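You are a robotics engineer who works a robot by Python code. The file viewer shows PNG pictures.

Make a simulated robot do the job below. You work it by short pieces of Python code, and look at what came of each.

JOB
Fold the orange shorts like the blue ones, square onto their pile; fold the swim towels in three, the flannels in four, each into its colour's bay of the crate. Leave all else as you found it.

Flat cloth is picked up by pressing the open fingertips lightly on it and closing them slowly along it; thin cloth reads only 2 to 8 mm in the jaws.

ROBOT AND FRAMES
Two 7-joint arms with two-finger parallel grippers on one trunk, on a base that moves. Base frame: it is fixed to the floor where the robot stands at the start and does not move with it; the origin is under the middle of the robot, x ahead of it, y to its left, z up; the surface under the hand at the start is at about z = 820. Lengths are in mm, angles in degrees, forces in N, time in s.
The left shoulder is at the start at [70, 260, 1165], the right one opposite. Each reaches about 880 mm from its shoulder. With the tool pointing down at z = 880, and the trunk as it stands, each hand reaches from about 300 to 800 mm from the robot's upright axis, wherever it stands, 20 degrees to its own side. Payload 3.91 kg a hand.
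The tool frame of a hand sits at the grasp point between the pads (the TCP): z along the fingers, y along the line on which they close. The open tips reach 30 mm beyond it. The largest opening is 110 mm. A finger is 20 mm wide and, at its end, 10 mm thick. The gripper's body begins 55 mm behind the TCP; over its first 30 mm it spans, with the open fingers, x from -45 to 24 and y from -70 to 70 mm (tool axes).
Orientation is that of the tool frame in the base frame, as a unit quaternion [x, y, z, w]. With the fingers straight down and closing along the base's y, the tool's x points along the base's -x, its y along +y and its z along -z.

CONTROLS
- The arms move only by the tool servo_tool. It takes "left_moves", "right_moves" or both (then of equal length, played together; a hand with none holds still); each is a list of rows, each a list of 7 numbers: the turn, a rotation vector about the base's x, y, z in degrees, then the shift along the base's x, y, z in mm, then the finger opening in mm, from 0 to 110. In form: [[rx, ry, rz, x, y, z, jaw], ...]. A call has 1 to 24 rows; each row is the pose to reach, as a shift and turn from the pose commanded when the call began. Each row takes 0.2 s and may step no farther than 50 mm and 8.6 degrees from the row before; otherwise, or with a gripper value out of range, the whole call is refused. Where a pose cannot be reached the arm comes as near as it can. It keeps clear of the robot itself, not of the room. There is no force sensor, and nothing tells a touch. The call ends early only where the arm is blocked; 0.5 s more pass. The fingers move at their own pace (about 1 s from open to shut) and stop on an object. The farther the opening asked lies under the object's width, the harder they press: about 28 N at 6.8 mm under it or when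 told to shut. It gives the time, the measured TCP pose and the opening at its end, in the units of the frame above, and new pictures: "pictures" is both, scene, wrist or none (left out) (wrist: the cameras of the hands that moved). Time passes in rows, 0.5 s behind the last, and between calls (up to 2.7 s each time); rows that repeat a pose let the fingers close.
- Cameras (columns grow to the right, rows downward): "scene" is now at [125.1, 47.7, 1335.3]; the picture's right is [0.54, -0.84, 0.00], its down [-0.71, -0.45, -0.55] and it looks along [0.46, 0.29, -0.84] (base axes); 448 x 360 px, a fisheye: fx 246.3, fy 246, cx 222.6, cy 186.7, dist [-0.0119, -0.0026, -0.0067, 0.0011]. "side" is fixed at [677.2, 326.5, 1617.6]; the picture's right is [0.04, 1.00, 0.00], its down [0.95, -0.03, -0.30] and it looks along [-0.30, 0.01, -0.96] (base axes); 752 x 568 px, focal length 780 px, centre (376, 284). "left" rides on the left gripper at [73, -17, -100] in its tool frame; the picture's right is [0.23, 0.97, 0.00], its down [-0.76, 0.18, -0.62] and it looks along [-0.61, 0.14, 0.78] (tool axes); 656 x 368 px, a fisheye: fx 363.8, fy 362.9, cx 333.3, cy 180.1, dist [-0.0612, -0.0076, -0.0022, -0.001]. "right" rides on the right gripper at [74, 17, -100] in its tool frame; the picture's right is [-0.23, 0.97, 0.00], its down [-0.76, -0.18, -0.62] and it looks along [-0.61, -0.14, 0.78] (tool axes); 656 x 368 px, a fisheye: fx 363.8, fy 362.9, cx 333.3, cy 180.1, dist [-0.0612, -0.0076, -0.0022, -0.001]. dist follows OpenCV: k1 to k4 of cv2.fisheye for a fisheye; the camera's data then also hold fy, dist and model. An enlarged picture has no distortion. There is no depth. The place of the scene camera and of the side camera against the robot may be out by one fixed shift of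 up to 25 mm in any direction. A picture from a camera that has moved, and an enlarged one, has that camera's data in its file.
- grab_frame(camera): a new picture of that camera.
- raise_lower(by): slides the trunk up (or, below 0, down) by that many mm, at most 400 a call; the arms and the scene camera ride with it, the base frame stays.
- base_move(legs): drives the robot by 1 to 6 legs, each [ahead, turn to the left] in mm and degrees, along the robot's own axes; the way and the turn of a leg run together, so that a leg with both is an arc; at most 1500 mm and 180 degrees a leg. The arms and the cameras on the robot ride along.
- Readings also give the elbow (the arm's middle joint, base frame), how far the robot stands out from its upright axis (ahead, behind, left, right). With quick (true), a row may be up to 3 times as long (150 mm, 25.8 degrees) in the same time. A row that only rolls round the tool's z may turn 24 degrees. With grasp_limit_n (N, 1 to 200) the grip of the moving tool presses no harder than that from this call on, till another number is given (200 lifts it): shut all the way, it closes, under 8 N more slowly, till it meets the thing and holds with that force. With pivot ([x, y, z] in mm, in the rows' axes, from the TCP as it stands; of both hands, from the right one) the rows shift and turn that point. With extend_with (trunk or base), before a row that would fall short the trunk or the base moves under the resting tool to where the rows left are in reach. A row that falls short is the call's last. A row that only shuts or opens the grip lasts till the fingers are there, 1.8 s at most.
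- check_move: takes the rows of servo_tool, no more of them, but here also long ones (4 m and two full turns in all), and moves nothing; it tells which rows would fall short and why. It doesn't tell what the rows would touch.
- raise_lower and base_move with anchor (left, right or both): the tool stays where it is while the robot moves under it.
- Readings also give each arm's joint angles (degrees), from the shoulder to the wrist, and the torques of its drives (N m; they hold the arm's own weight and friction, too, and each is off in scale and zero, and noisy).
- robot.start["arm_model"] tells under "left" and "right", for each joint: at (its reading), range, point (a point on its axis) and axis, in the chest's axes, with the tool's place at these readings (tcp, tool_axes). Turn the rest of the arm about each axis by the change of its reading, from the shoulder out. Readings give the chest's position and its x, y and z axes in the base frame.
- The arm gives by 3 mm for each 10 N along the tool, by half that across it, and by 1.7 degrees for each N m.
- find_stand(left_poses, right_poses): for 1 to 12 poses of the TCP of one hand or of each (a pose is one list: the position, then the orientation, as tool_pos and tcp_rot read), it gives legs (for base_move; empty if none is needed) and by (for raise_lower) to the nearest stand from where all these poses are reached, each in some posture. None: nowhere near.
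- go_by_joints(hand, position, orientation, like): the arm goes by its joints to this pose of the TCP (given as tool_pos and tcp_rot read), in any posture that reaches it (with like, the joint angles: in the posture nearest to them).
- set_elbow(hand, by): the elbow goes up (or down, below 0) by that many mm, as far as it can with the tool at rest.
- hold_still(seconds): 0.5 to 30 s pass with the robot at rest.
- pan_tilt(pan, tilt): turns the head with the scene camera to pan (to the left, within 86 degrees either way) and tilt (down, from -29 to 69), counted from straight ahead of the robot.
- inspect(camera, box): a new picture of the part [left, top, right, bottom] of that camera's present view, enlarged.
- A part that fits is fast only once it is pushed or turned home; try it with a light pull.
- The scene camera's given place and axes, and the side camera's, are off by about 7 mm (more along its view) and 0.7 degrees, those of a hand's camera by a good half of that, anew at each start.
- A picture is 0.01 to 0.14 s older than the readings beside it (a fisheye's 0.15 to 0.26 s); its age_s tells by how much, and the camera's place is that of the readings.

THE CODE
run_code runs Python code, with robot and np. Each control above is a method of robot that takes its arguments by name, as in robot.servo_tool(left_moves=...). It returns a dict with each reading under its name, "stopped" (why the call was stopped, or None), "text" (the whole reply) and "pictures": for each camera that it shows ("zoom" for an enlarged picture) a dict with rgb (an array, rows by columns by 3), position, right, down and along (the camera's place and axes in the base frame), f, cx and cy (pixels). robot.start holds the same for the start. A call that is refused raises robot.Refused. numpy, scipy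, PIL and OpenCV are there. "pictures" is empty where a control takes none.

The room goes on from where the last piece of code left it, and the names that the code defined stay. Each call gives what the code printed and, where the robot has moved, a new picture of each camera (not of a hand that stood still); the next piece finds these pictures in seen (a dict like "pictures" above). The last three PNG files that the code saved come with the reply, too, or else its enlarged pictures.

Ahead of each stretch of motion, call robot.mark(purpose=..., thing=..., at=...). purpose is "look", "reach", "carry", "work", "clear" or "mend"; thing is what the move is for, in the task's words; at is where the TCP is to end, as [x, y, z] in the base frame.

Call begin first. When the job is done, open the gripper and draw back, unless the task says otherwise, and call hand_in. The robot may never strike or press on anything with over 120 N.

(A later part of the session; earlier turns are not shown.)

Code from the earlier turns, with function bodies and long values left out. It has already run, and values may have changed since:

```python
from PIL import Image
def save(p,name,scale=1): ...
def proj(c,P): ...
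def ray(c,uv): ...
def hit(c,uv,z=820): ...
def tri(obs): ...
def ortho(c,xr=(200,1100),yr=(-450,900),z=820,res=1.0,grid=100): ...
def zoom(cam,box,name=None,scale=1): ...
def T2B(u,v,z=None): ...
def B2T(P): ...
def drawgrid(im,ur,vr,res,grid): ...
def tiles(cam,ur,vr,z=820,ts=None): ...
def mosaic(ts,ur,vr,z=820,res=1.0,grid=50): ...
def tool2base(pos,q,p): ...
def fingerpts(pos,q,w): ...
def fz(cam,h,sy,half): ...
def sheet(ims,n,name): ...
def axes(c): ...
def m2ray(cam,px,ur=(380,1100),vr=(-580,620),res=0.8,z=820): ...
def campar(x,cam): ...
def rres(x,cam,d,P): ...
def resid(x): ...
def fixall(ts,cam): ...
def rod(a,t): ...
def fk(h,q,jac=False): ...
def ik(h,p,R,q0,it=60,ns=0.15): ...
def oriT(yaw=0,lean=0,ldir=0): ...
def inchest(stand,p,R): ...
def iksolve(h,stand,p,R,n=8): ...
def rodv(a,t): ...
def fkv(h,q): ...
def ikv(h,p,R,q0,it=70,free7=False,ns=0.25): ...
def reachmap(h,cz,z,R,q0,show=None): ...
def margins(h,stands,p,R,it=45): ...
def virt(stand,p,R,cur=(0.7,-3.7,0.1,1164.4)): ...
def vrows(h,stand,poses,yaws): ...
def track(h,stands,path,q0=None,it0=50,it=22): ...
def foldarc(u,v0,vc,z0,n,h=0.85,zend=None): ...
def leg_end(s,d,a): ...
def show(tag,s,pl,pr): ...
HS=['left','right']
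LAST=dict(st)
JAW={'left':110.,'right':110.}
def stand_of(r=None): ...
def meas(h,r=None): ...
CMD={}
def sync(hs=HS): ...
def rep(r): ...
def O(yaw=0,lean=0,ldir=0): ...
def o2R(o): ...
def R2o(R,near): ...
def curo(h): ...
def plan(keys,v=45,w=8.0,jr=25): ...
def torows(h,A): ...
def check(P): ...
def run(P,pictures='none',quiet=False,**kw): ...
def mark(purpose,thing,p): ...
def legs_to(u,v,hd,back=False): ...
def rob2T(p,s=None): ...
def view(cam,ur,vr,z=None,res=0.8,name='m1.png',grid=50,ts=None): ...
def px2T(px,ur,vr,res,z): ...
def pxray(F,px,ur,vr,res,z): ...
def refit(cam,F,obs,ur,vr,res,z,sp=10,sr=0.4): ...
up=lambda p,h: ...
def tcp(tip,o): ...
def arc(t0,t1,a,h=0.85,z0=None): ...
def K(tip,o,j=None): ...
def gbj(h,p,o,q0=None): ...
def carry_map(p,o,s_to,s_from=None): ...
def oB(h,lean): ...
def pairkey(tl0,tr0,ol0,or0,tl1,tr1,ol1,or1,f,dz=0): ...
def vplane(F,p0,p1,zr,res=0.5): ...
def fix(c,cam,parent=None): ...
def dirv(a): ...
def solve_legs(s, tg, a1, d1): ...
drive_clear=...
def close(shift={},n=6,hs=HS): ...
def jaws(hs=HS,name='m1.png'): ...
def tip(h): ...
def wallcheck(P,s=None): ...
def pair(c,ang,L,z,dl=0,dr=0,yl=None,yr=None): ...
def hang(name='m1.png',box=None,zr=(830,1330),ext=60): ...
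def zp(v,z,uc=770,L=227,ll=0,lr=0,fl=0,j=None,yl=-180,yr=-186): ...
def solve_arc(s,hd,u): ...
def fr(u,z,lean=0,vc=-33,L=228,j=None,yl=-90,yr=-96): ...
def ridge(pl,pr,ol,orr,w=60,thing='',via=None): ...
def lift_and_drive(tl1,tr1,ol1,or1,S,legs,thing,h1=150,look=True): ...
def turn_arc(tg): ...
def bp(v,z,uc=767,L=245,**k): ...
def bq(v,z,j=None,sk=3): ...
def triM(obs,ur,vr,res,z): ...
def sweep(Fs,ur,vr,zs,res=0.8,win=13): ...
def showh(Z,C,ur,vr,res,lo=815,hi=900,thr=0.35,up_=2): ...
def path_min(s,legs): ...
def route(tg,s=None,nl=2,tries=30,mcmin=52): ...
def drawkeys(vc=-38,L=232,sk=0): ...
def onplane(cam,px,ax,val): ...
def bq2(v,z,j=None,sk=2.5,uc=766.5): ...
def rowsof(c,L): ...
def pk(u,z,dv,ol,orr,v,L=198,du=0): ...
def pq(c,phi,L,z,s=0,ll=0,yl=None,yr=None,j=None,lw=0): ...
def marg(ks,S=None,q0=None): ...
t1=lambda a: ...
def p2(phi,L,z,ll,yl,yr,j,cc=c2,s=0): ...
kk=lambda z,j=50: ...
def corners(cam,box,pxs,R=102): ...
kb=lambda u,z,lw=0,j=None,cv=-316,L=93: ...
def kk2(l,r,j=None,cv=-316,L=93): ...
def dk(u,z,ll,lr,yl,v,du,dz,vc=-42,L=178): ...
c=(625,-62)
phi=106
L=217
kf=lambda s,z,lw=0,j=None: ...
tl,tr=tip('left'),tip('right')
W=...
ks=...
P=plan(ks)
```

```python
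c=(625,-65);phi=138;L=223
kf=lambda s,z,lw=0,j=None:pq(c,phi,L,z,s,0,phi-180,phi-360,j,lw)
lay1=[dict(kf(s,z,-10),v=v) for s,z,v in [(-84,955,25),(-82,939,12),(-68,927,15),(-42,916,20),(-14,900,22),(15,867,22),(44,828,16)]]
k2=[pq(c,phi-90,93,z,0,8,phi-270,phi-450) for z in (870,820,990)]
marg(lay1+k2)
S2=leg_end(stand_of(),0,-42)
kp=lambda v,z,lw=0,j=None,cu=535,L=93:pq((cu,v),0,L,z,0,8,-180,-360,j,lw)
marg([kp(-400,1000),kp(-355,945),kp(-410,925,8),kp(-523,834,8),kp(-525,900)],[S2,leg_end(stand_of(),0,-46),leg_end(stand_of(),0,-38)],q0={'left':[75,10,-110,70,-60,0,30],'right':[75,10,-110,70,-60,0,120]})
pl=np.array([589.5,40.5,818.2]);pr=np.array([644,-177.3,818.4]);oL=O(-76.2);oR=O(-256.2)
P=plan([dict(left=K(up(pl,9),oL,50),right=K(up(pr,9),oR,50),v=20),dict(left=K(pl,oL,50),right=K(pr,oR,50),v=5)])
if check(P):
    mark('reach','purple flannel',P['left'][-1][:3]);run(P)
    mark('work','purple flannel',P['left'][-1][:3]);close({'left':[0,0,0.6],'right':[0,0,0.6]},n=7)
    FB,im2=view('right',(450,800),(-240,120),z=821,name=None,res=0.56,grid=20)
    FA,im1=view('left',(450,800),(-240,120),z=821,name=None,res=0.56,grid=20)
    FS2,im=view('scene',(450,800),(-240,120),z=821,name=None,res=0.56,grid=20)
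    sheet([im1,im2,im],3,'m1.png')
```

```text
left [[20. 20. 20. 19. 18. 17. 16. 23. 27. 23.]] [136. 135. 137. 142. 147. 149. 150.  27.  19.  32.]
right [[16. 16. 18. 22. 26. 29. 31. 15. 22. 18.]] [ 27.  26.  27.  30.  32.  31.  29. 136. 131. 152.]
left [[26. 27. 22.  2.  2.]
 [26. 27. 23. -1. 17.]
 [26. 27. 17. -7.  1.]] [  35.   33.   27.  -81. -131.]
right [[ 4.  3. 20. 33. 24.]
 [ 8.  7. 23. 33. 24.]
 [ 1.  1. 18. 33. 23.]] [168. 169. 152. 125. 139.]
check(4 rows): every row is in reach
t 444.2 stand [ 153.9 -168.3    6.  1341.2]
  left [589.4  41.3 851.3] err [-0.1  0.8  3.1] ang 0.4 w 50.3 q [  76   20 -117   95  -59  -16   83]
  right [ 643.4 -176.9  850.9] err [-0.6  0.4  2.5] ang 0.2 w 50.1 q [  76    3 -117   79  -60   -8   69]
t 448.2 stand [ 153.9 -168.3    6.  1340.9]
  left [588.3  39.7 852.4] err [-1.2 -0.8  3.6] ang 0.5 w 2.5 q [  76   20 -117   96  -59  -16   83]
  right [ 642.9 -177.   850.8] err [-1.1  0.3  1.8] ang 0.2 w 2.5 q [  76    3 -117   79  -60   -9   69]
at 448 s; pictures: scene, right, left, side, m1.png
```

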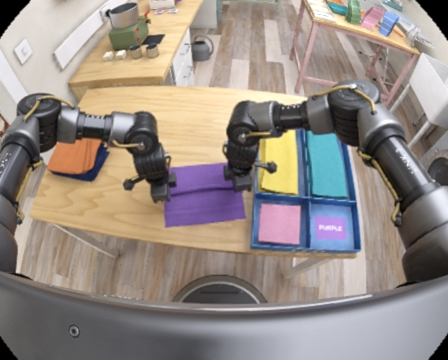

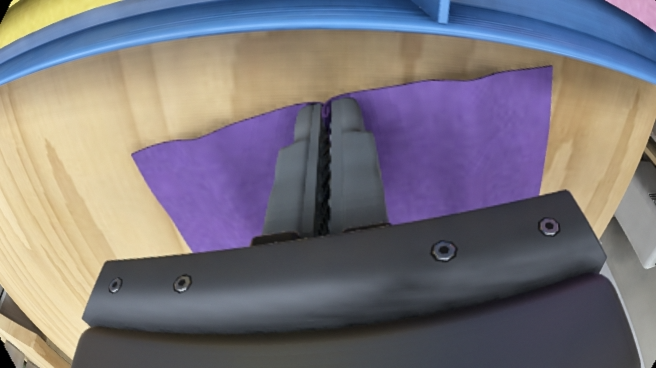

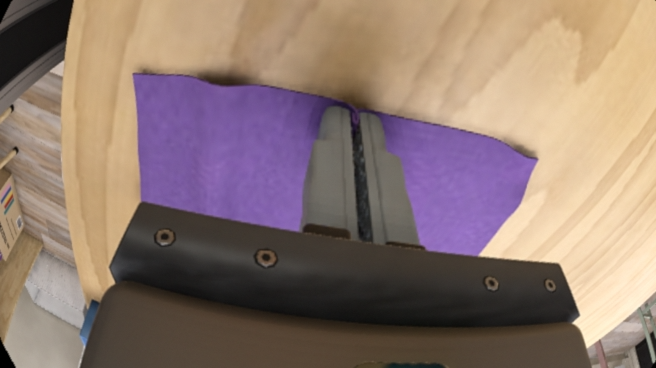

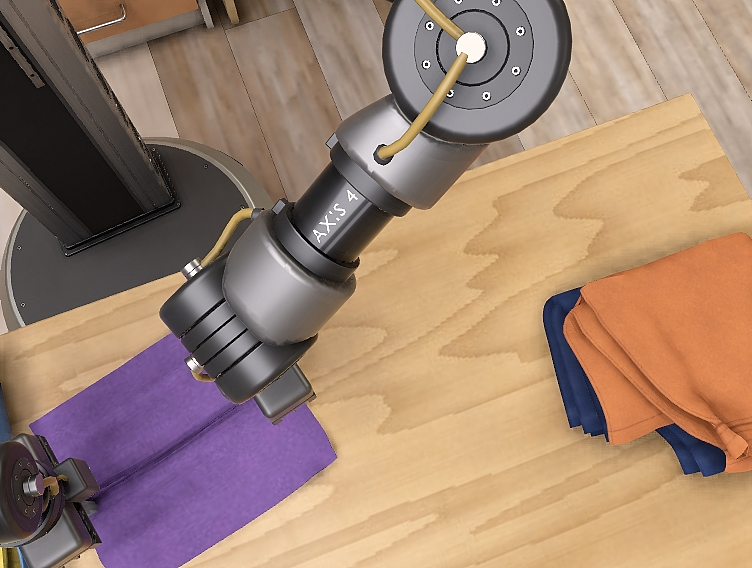

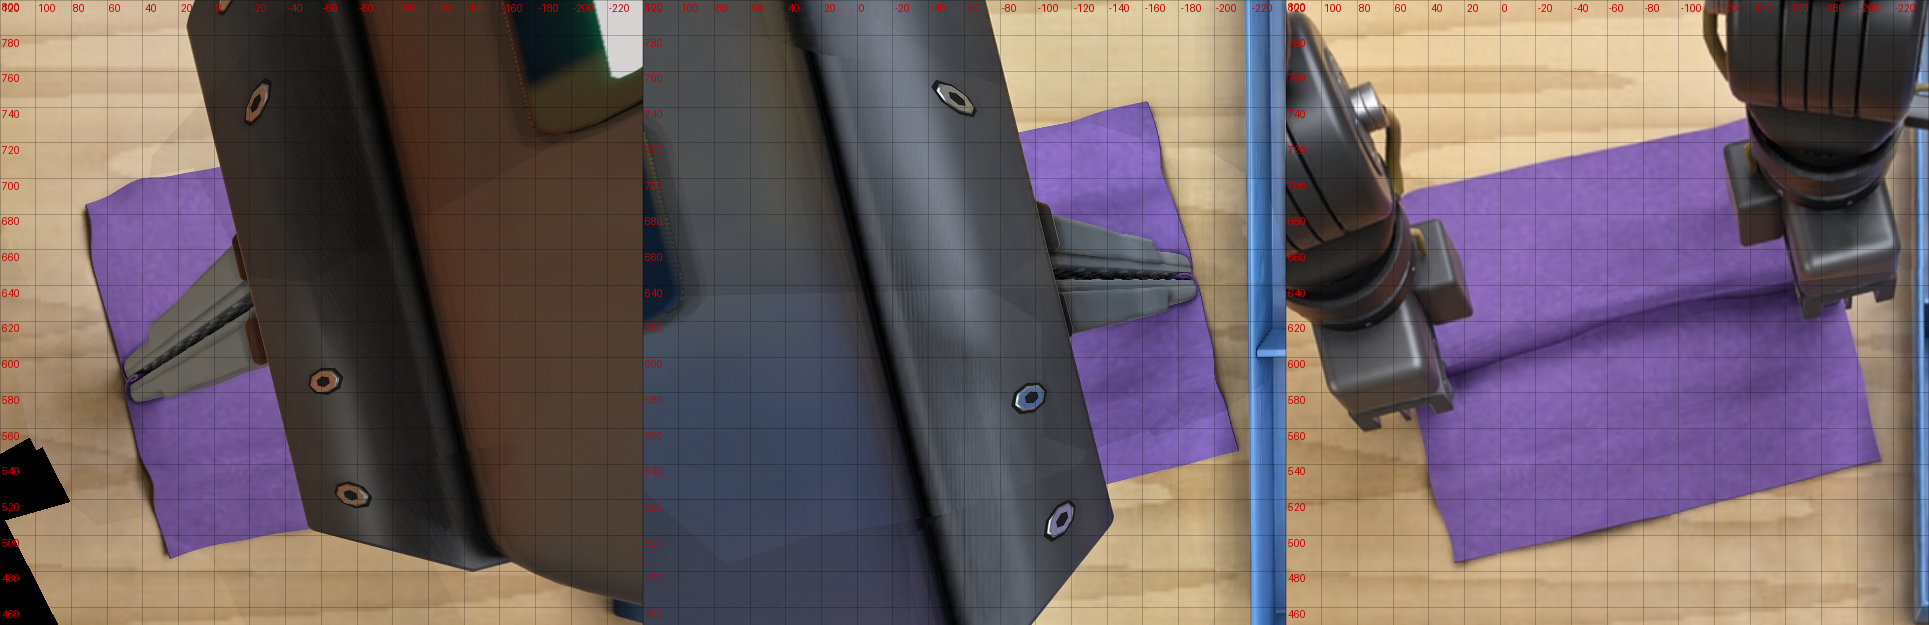

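```python
s0=stand_of();Q0={'left':[80,10,-110,90,-60,0,60],'right':[80,10,-110,90,-60,0,60]}
def best(ks,hds,us,n=4):
    c_=[];LG=[]
    for hd in hds:
        for u in us:
            l=solve_arc(s0,hd,u) if u else [0,hd-s0[2]];e=leg_end(s0,*l);ee,ml,mc,bk=path_min(s0,np.array([l]))
            if ml>=325 and mc>=48: c_.append(e);LG.append(l)
    res=[track(h,c_,[(k[h][0],o2R(k[h][1])) for k in ks],q0=Q0[h],it0=90)[0] for h in HS];M=np.minimum(*res).min(0)
    for i in np.argsort(-M)[:n]: print(np.round(c_[i]),LG[i],res[0][:,i].round(),res[1][:,i].round())
print('pair along u');best([kp(-400,1000),kp(-355,945),kp(-410,925,8),kp(-523,834,8),kp(-525,900)],range(-64,-35,4),(0,190,230,270))
print('pair along v');best([kb(600,1000,cv=-483),kb(655,945,cv=-483),kb(593,925,-8,cv=-483),kb(486,834,-8,cv=-483),kb(484,900,cv=-483)],range(-48,-19,4),(0,190,230,270))
for ph in (40,50):
    c=(635,-85);kf=lambda s,z,lw=0,j=None:pq(c,ph,223,z,s,0,ph-180,ph-360,j,lw)
    marg([kf(s,z,10) for s,z in [(84,955),(68,927),(14,900),(-44,828)]]+[pq(c,ph+90,93,z,0,8,ph-90,ph-270) for z in (870,820,990)])
```

```text
pair along u
[ 154. -168.  -44. 1341.] [0, -50.0] [26. 27. 23.  9. 20.] [12.  8. 21. 30. 24.]
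[ 190. -182.  -48. 1341.] [40.1, -54.0] [26. 23. 24. 20. 25.] [ 8.  5. 18. 29. 23.]
[ 154. -168.  -48. 1341.] [0, -54.0] [26. 27. 23. 18. 24.] [10.  4. 17. 25. 23.]
[ 190. -181.  -44. 1341.] [39.4, -50.0] [27. 27. 24. 13. 24.] [ 4.  4. 21. 32. 23.]
pair along v
[ 190. -178.  -36. 1341.] [38.2, -42.0] [26. 29. 22. 13. 18.] [26. 18. 30. 31. 25.]
[ 154. -168.  -32. 1341.] [0, -38.0] [26. 28. 22. 13. 18.] [26. 18. 28. 33. 25.]
[ 230. -192.  -40. 1341.] [81.7, -46.0] [26. 28. 20. 12. 17.] [26. 18. 30. 30. 25.]
[ 230. -195.  -44. 1341.] [83.1, -50.0] [24. 27. 20. 13. 13.] [21. 11. 27. 30. 25.]
left [[19. 19. 17. -5. 15. 24. 20.]] [ 19.  16.   9.  -2. 113. 108. 130.]
right [[ 6. 11. 20. 29. 21. 20. 23.]] [166. 161. 152. 135.  45.  36.  50.]
left [[ 20.  20.  19.  -5. -37. -31. -55.]] [32. 29. 21. -4. 83. 80. 82.]
right [[16. 21. 26. 30. 18. 17. 22.]] [156. 151. 140. 123.  34.  25.  38.]
at 448 s; pictures: none, as the robot has not moved
```

```python
c=(625,-65);phi=138;L=223.5
kf=lambda s,z,lw=0,j=None:pq(c,phi,L,z,s,0,phi-180,phi-360,j,lw)
tl,tr=tip('left'),tip('right');ol,orr=curo('left'),curo('right');k=dict(kf(-84,955,-8),v=20)
ks=[dict(left=K(up(tl,30),ol),right=K(up(tr,30),orr),v=16),dict(left=K(up(tl,95),ol),right=K(up(tr,95),orr),v=28),
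    dict(pairkey(up(tl,95),up(tr,95),ol,orr,t1(k['left']),t1(k['right']),k['left'][1],k['right'][1],0.45,22),v=25),k]
P=plan(ks)
if check(P):
    mark('work','purple flannel',P['left'][-1][:3]);run(P)
    sheet([Image.fromarray(zoom('left',[230,0,450,200])['rgb']),Image.fromarray(zoom('right',[220,0,440,200])['rgb'])],2,'m1.png')
```

```text
check(12 rows): every row is in reach
t 451.1 stand [ 153.9 -168.3    6.  1341.3]
  left [594.5  68.1 984.4] err [-0.8 -1.  -0.3] ang 0.3 w 2.5 q [  92   23 -115  115  -73  -14  133]
  right [761.3 -80.4 985.6] err [-0.2  0.1  0.9] ang 0.2 w 2.5 q [  90   -9 -118   57  -59   12   29]
at 451 s; pictures: scene, right, left, side, m1.png
```

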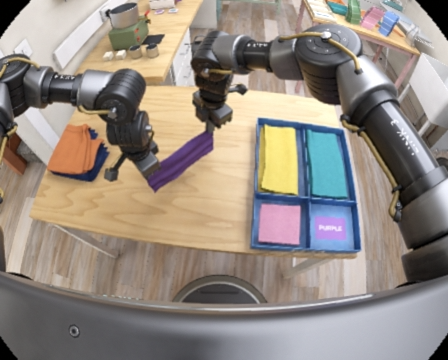

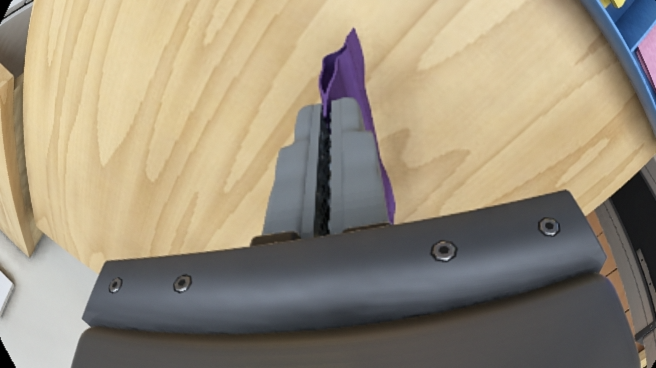

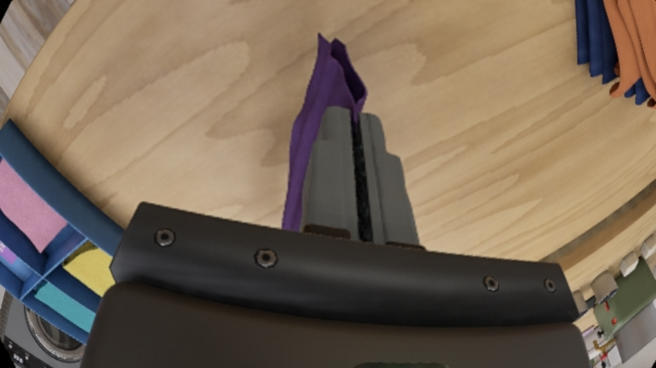

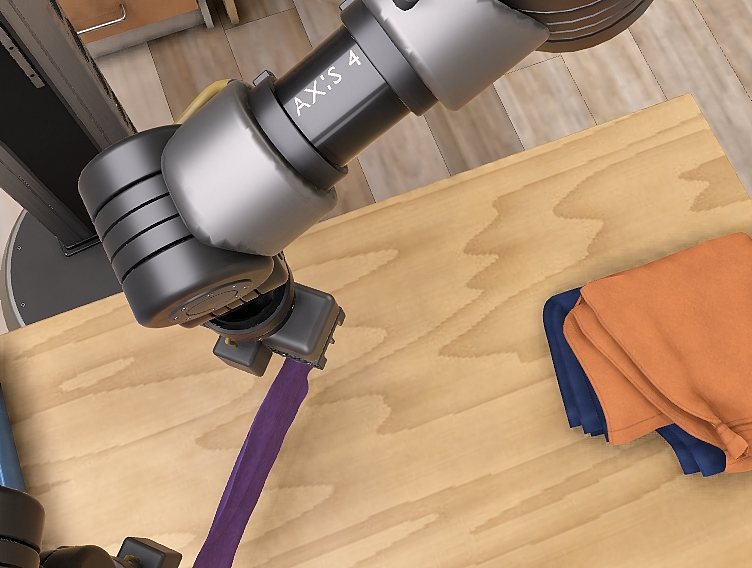

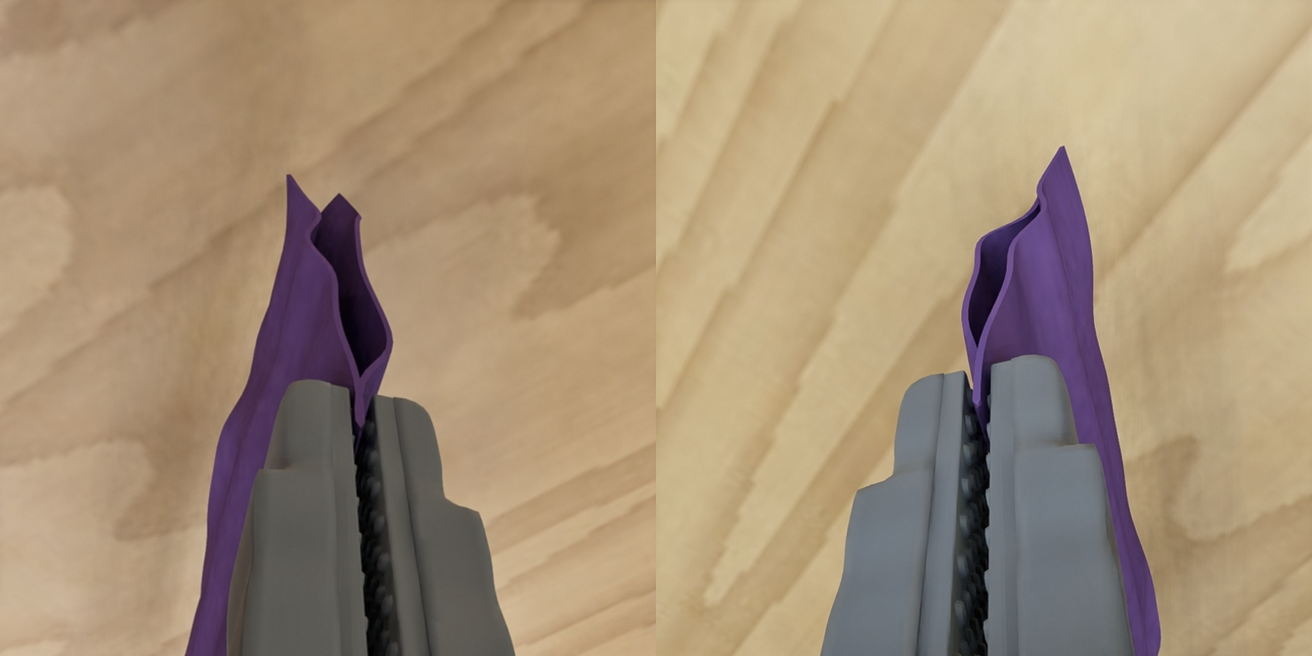

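```python
lay1=[dict(kf(s,z,-10),v=v) for s,z,v in [(-82,939,12),(-68,927,15),(-42,916,20),(-14,900,22),(15,867,22),(44,828,16)]]
P=plan(lay1)
if check(P):
    mark('work','purple flannel',P['left'][-1][:3]);run(P)
    FB,im2=view('right',(470,790),(-240,100),z=822,name=None,res=0.55,grid=20)
    FA,im1=view('left',(470,790),(-240,100),z=822,name=None,res=0.55,grid=20)
    FS2,im=view('scene',(470,790),(-240,100),z=822,name=None,res=0.55,grid=20)
    sheet([im1,im2,im],3,'m1.png')
```

```text
check(11 rows): every row is in reach
t 455.2 stand [ 153.9 -168.3    6.  1340.9]
  left [508.2 -27.3 858.1] err [-0.8 -0.5  0.6] ang 0.2 w 2.5 q [  76    3 -124  109  -70  -30  150]
  right [ 674.5 -176.2  857.9] err [-0.6  0.2  0.4] ang 0.2 w 2.5 q [  80    7 -122   84  -47  -13   34]
at 455 s; pictures: scene, right, left, side, m1.png
```

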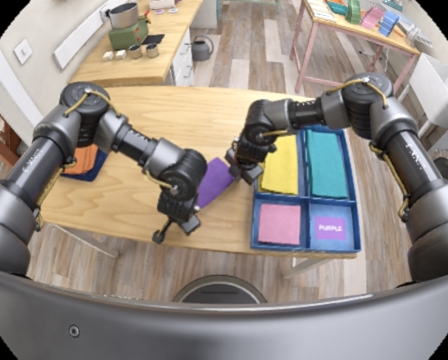

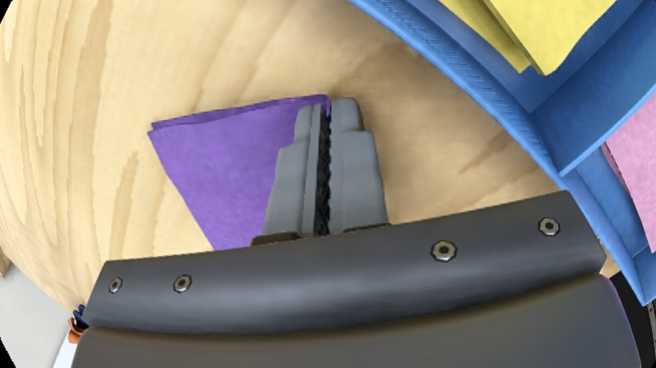

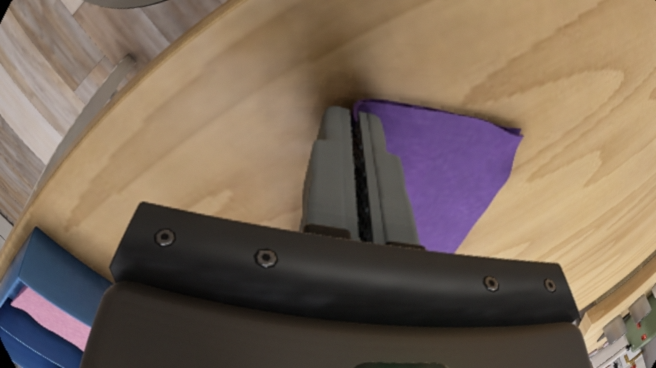

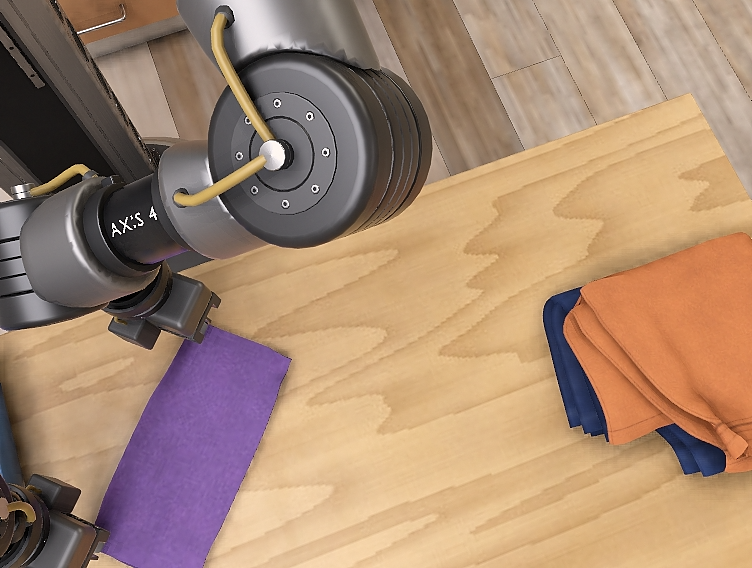

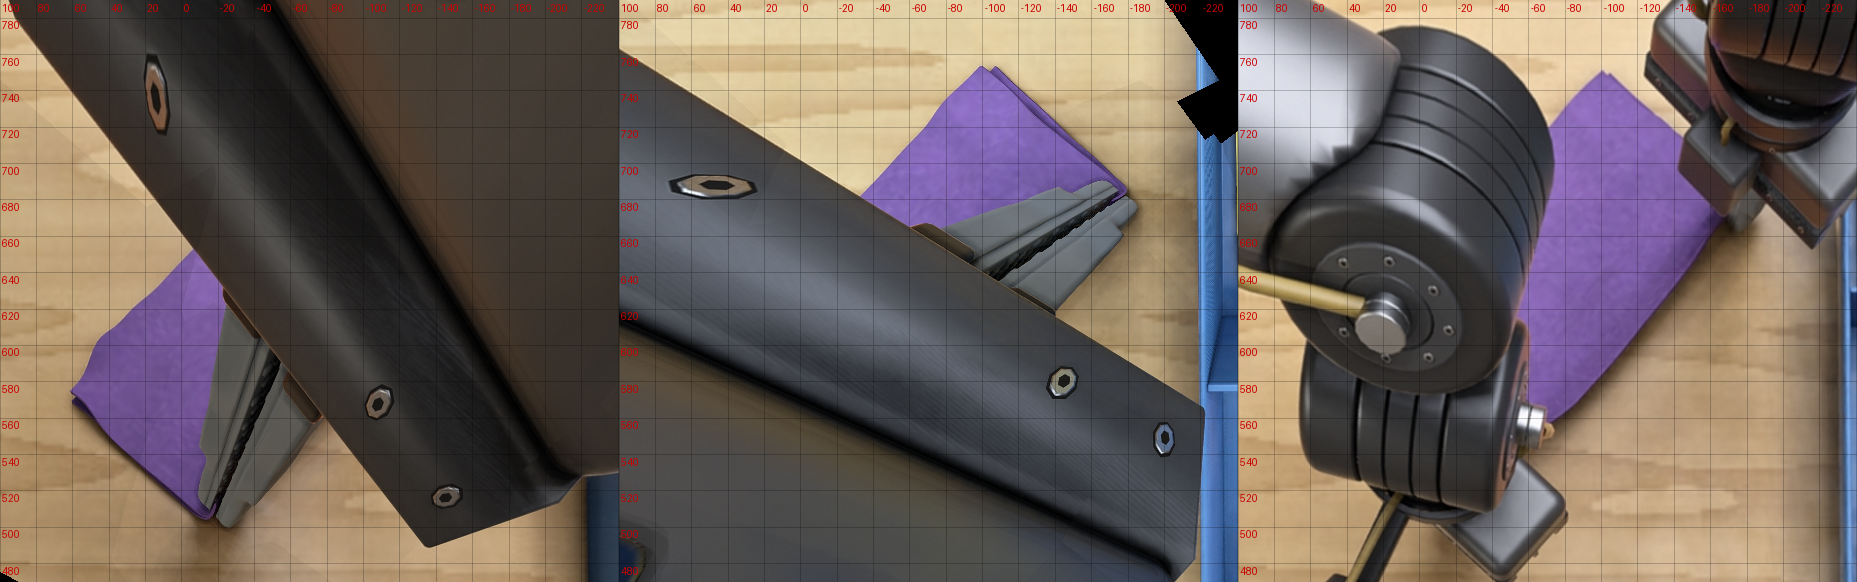

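```python
c2=(622.4,-65)
r2=lambda ph,L,z,ll,j,cc=c2:pq(cc,ph,L,z,0,ll,ph-180,ph-360,j)
ks=[dict(kf(48,829,-8,12),n=2.5),dict(kf(58,846,-4,14),v=14),
    dict(r2(126,215,876,3,24,(600,-90)),v=30),dict(r2(96,175,880,6,38,(612,-76)),v=40),dict(r2(66,125,874,9,48),v=35),dict(r2(48,95,860,9,50),v=25)]
P=plan(ks)
if check(P):
    mark('reach','purple flannel',P['left'][-1][:3]);run(P)
    FB,im2=view('right',(470,790),(-240,100),z=823,name=None,res=0.55,grid=20)
    FA,im1=view('left',(470,790),(-240,100),z=823,name=None,res=0.55,grid=20)
    FS2,im=view('scene',(470,790),(-240,100),z=823,name=None,res=0.55,grid=20)
    sheet([im1,im2,im],3,'m1.png')
```

```text
check(16 rows): every row is in reach
t 459.6 stand [ 153.9 -168.3    6.  1340.4]
  left [656.2 -25.6 890. ] err [-1.1  0.6  0.4] ang 0.3 w 50.4 q [  86    7 -128   80  -47   11   28]
  right [ 586.8 -104.4  889.7] err [-0.7 -0.6  0.1] ang 0.4 w 49.8 q [  72    0 -105   91  -68  -25  136]
at 460 s; pictures: scene, right, left, side, m1.png
```

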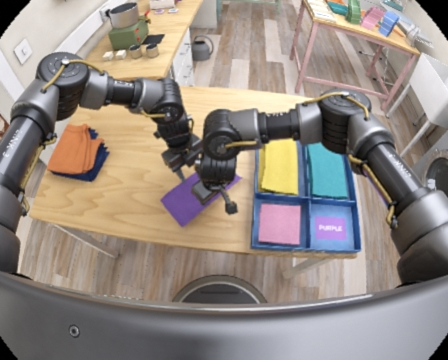

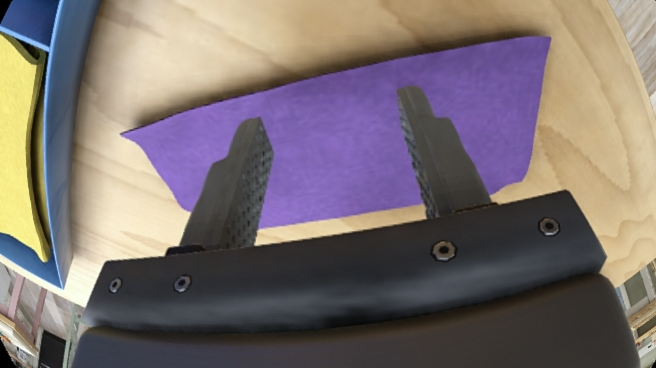

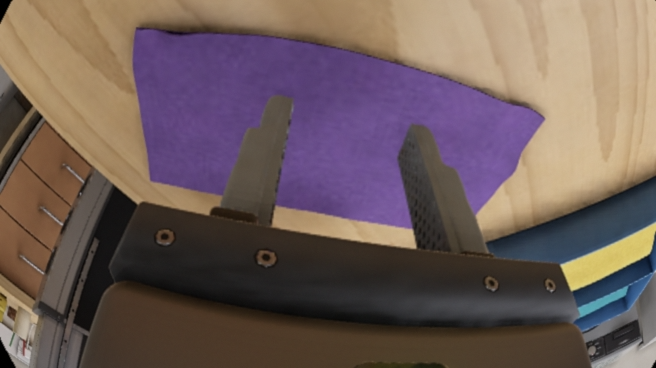

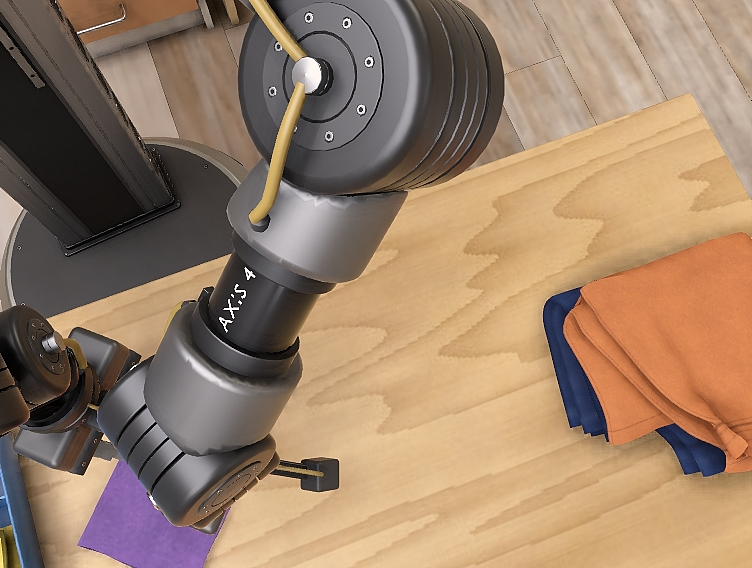

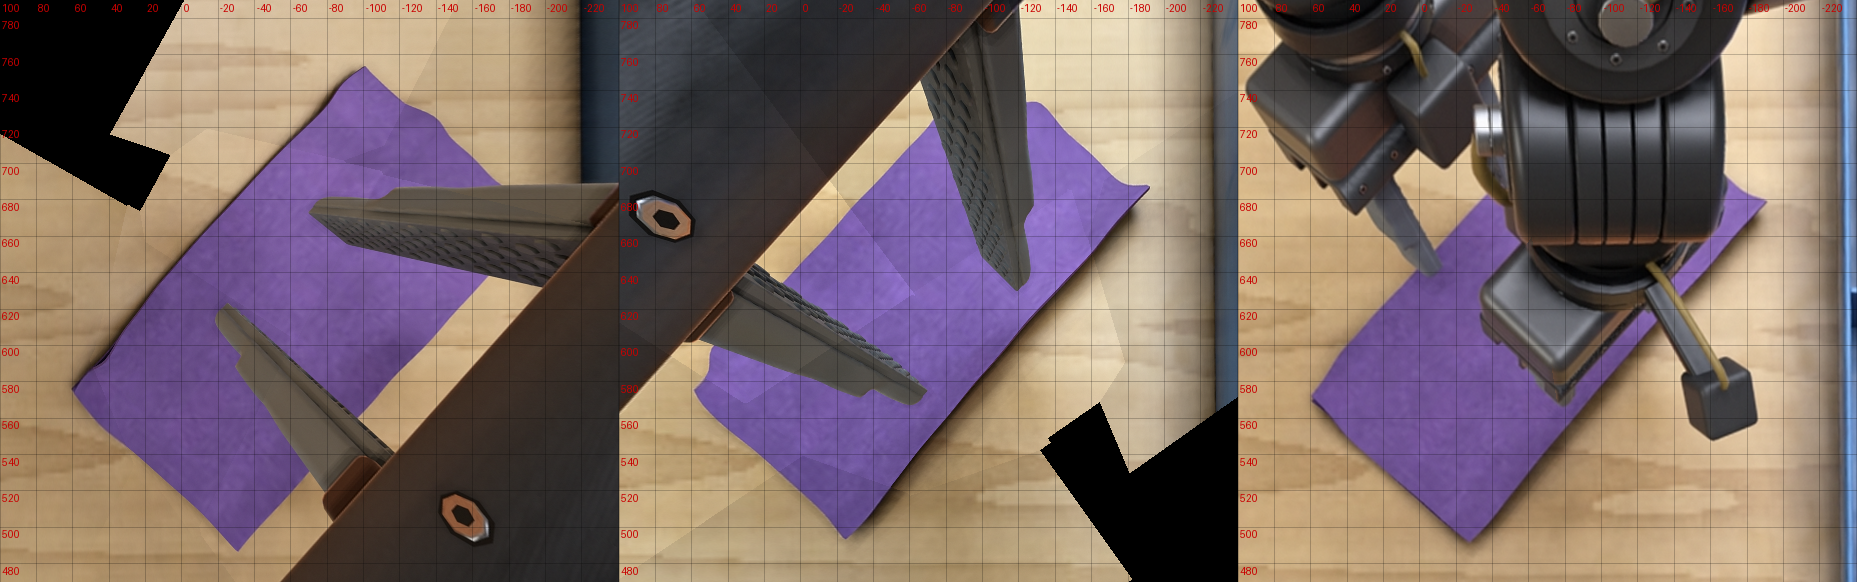

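```python
c2=(624.6,-63.6);ph2=48;L2=94
kk=lambda z,j=50:pq(c2,ph2,L2,z,0,8,ph2-180,ph2-360,j)
P=plan([dict(kk(831),v=18),dict(kk(820.3),v=5)])
if check(P):
    mark('reach','purple flannel',P['left'][-1][:3]);run(P)
    mark('work','purple flannel',P['left'][-1][:3]);close({'left':[0,0,0.6],'right':[0,0,0.6]},n=7)
    sheet([Image.fromarray(zoom('left',[170,0,490,240])['rgb']),Image.fromarray(zoom('right',[170,0,490,240])['rgb'])],2,'m1.png')
    FB,im2=view('right',(470,790),(-240,100),z=823,name=None,res=0.55,grid=20)
    FA,im1=view('left',(470,790),(-240,100),z=823,name=None,res=0.55,grid=20)
    sheet([im1,im2],2,'m2.png')
```

```text
check(4 rows): every row is in reach
t 460.7 stand [ 153.9 -168.3    6.  1340.8]
  left [658.8 -26.  852.8] err [ 0.  -0.4  2.8] ang 0.2 w 50.4 q [  81    6 -127   74  -48    8   24]
  right [ 589.6 -102.4  852.3] err [-0.7 -0.8  2.3] ang 0.3 w 49.6 q [  69   -1 -107   84  -64  -25  130]
t 468.5 stand [ 153.9 -168.3    6.  1340.5]
  left [658.9 -26.3 852.8] err [ 0.1 -0.8  2.2] ang 0.4 w 6.9 q [  81    6 -127   74  -48    8   24]
  right [ 590.  -101.3  851.7] err [-0.4  0.3  1.1] ang 0.5 w 7.5 q [  69    0 -107   84  -64  -25  130]
at 469 s; pictures: scene, right, left, side, m1.png, m2.png
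```

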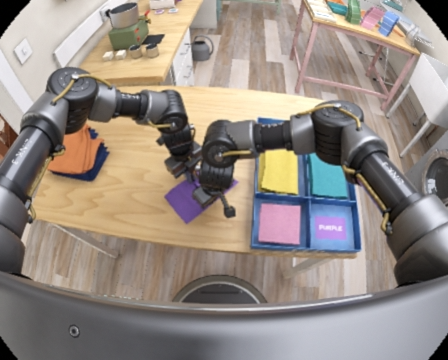

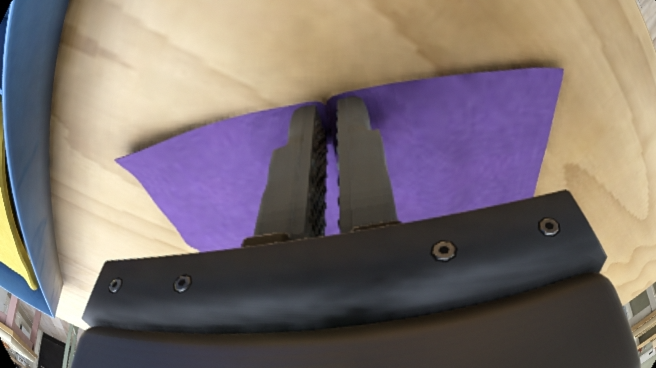

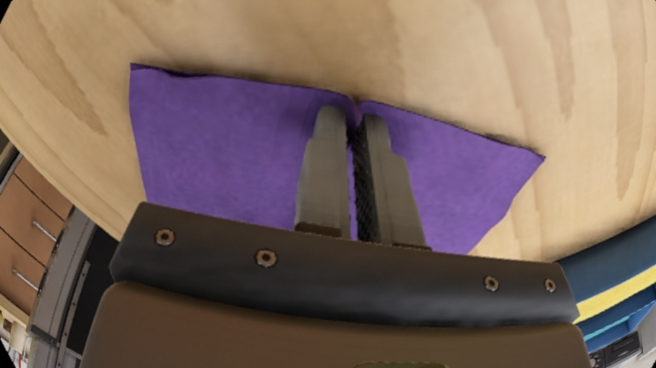

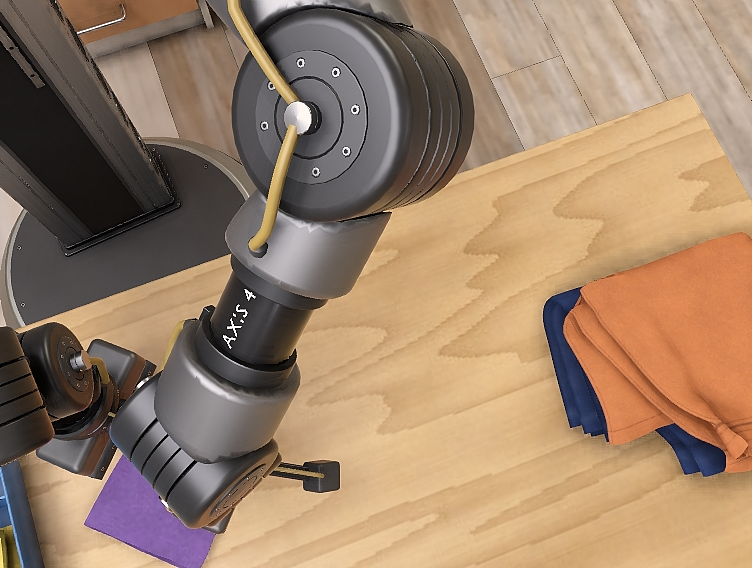

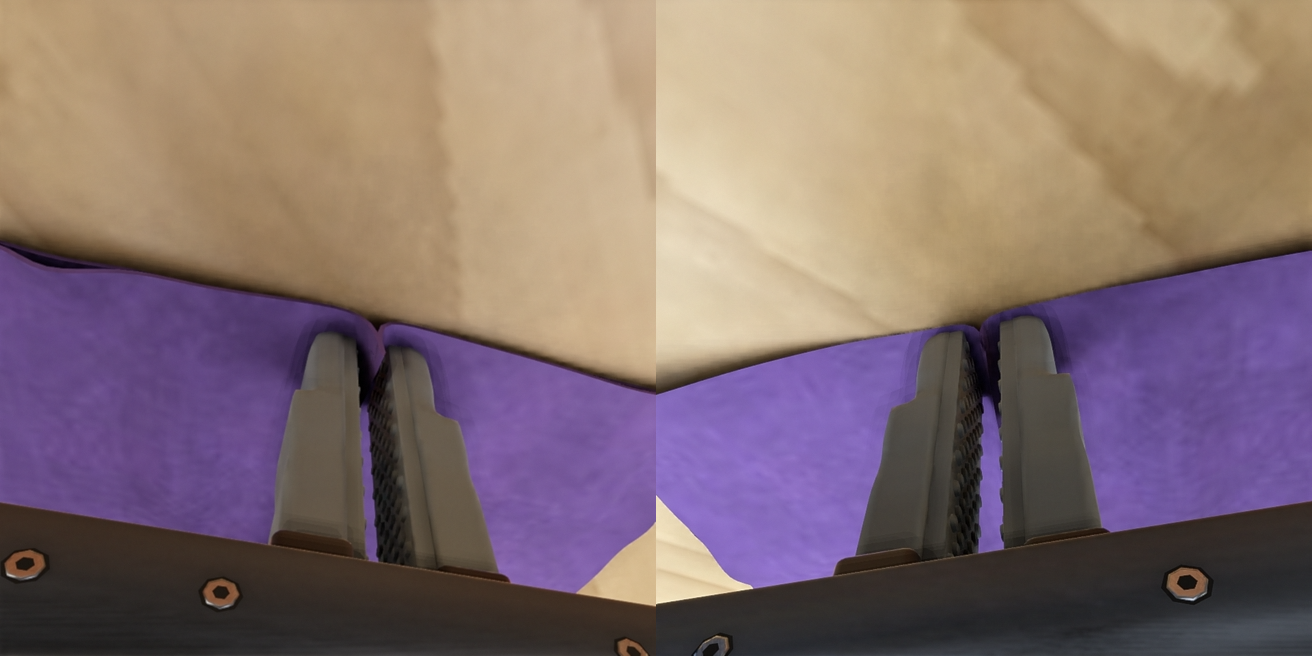

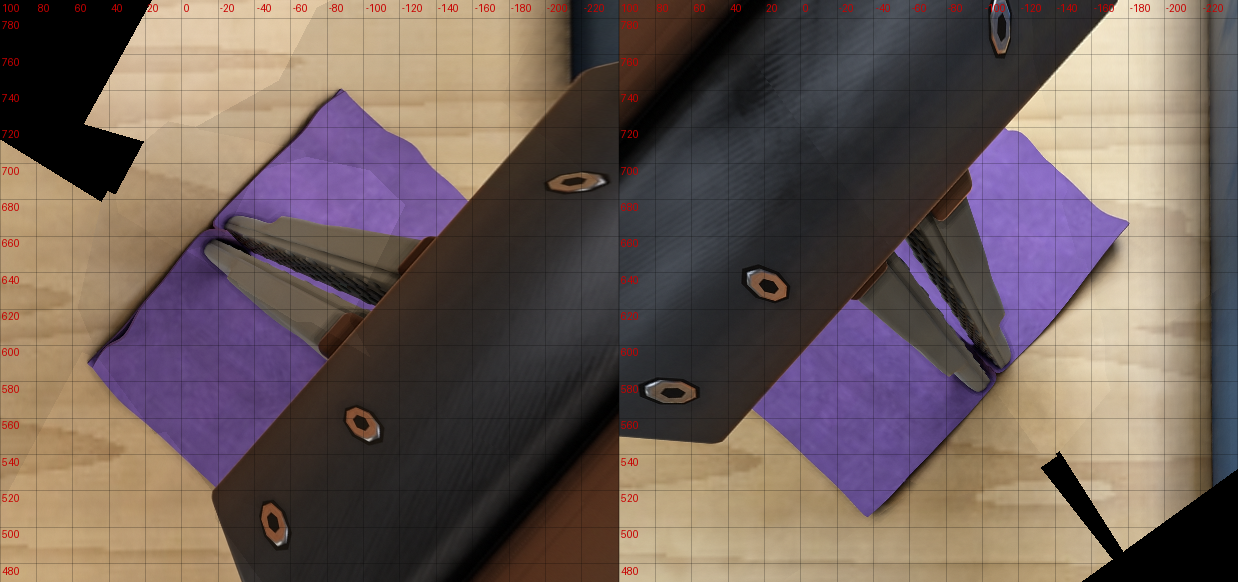

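```python
legs=[[0,-51]];SC=leg_end(stand_of(),*legs[0])
kp=lambda v,z,lw=0,j=None,cu=536,L=94:pq((cu,v),0,L,z,0,8,-180,-360,j,lw)
k=kp(-388,992,4);tl,tr=tip('left'),tip('right');ol,orr=curo('left'),curo('right')
aL=carry_map(t1(k['left']),k['left'][1],SC);aR=carry_map(t1(k['right']),k['right'][1],SC)
ks=[dict(left=K(up(tl,30),ol),right=K(up(tr,30),orr),v=16),dict(left=K(up(tl,100),ol),right=K(up(tr,100),orr),v=28),
    dict(pairkey(up(tl,100),up(tr,100),ol,orr,aL[0],aR[0],aL[1],aR[1],0.45,22),v=28),dict(left=K(*aL),right=K(*aR),v=24)]
P=plan(ks)
if check(P) and drive_clear(legs):
    mark('carry','purple flannel',k['left'][0]);run(P)
    if min(LAST[h+'_width'] for h in HS)>1.5:
        r=robot.base_move(legs=legs);rep(r);sync();print(tip('left'),tip('right'),curo('left'),curo('right'))
    sheet([Image.fromarray(zoom('left',[230,0,450,200])['rgb']),Image.fromarray(zoom('right',[220,0,440,200])['rgb'])],2,'m1.png')
    view('scene',(420,700),(-600,-220),z=822,name='m2.png',res=0.55,grid=20)
```

```text
check(9 rows): every row is in reach
clearance: wall 536, legs 470 (need 320), column 267; ends at [ 154. -168.  -45. 1340.]
t 471.4 stand [ 153.9 -168.3    6.  1339.4]
  left [ 597.1   29.7 1023.6] err [-1.8  0.9  2. ] ang 0.2 w 6.3 q [ 100   20 -119  107  -61   11   40]
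  right [ 533.1  -50.4 1022. ] err [-1.4  0.3  0.4] ang 0.3 w 7.0 q [  91   -8 -103  104  -70   -8  157]
t 474.6 stand [ 154.4 -168.4  -45.2 1341.2]
  left [ 586.9 -388.6 1022. ] err [ -12.1 -417.5    0.4] ang 51.1 w 6.4 q [ 101   20 -120  107  -60   11   41]
  right [ 484.9 -387.8 1021.5] err [ -49.6 -337.    -0.1] ang 51.3 w 3.8 q [  91   -8 -103  104  -70   -8  156]
[ 582.7 -386.5  992.4] [ 489.2 -385.7  991.9] [-180.1   -7.9    4.1] [-360.3    8.1    3.9]
at 475 s; pictures: scene, right, left, side, m1.png, m2.png
```

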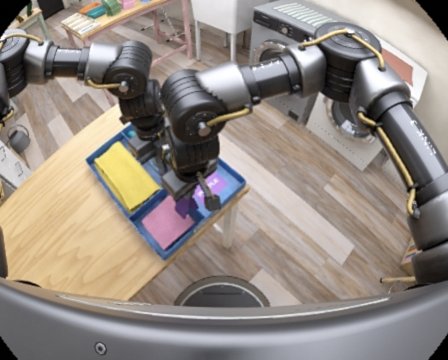

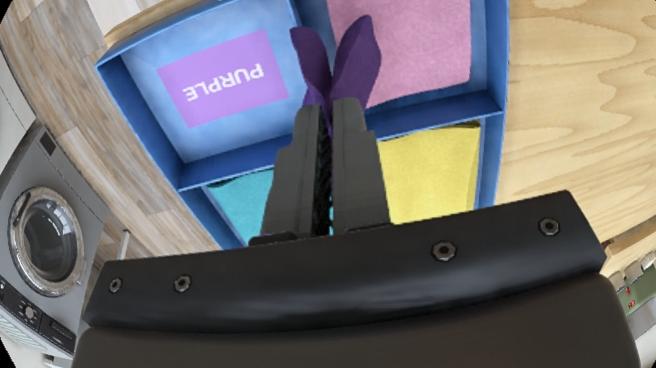

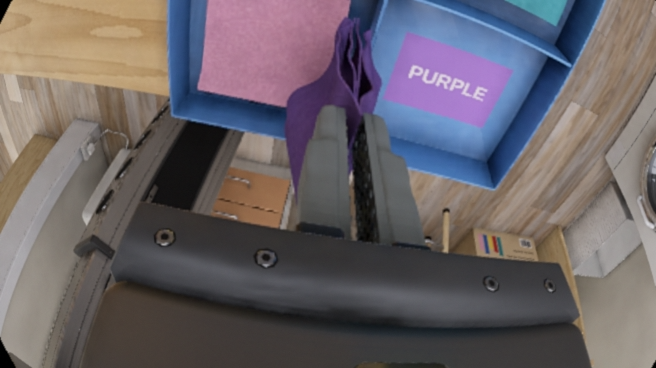

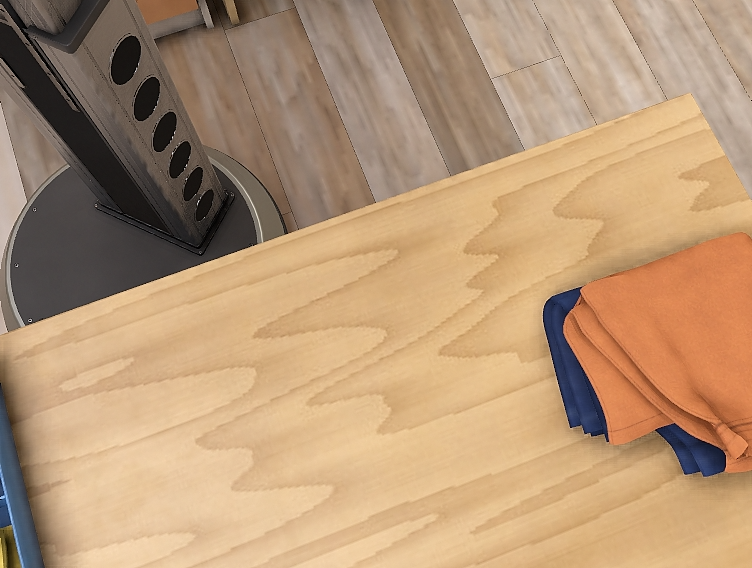

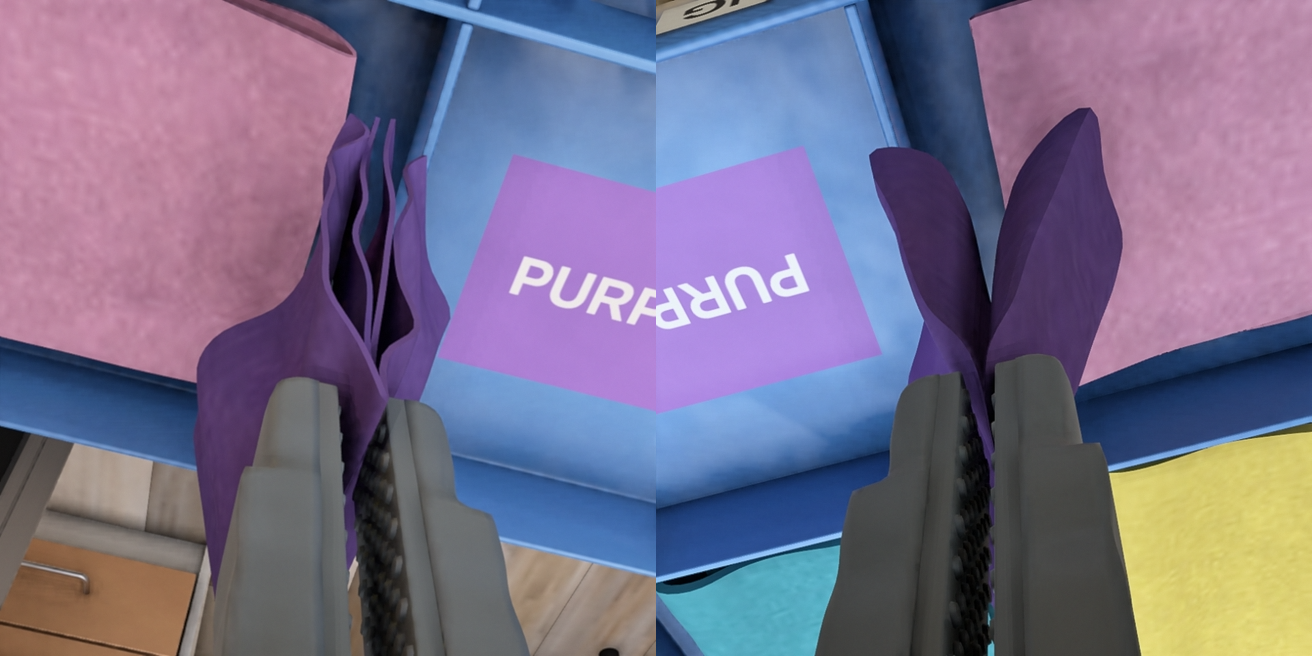

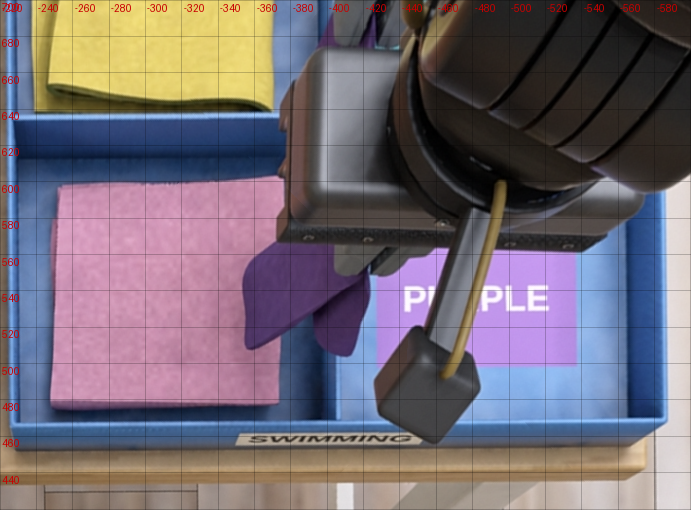

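```python
print(CMD,JAW)
r=robot.grab_frame(camera='side'); r2=robot.grab_frame(camera='scene')
from PIL import Image
Image.fromarray(r['pictures']['side']['rgb']).save('s1.png'); Image.fromarray(r2['pictures']['scene']['rgb']).resize((896,720)).save('s2.png')
```

```text
{'left': (array([ 586.9, -388.6, 1022. ]), Rotation.from_matrix(array([[ 1. , -0. , -0.1],
                            [ 0. , -1. ,  0.1],
                            [-0.1, -0.1, -1. ]]))), 'right': (array([ 484.9, -387.8, 1021.5]), Rotation.from_matrix(array([[-1. ,  0. ,  0.1],
                            [ 0. ,  1. ,  0.1],
                            [-0.1,  0.1, -1. ]])))} {'left': 0.0, 'right': 0.0}
at 475 s; pictures: s1.png, s2.png
```

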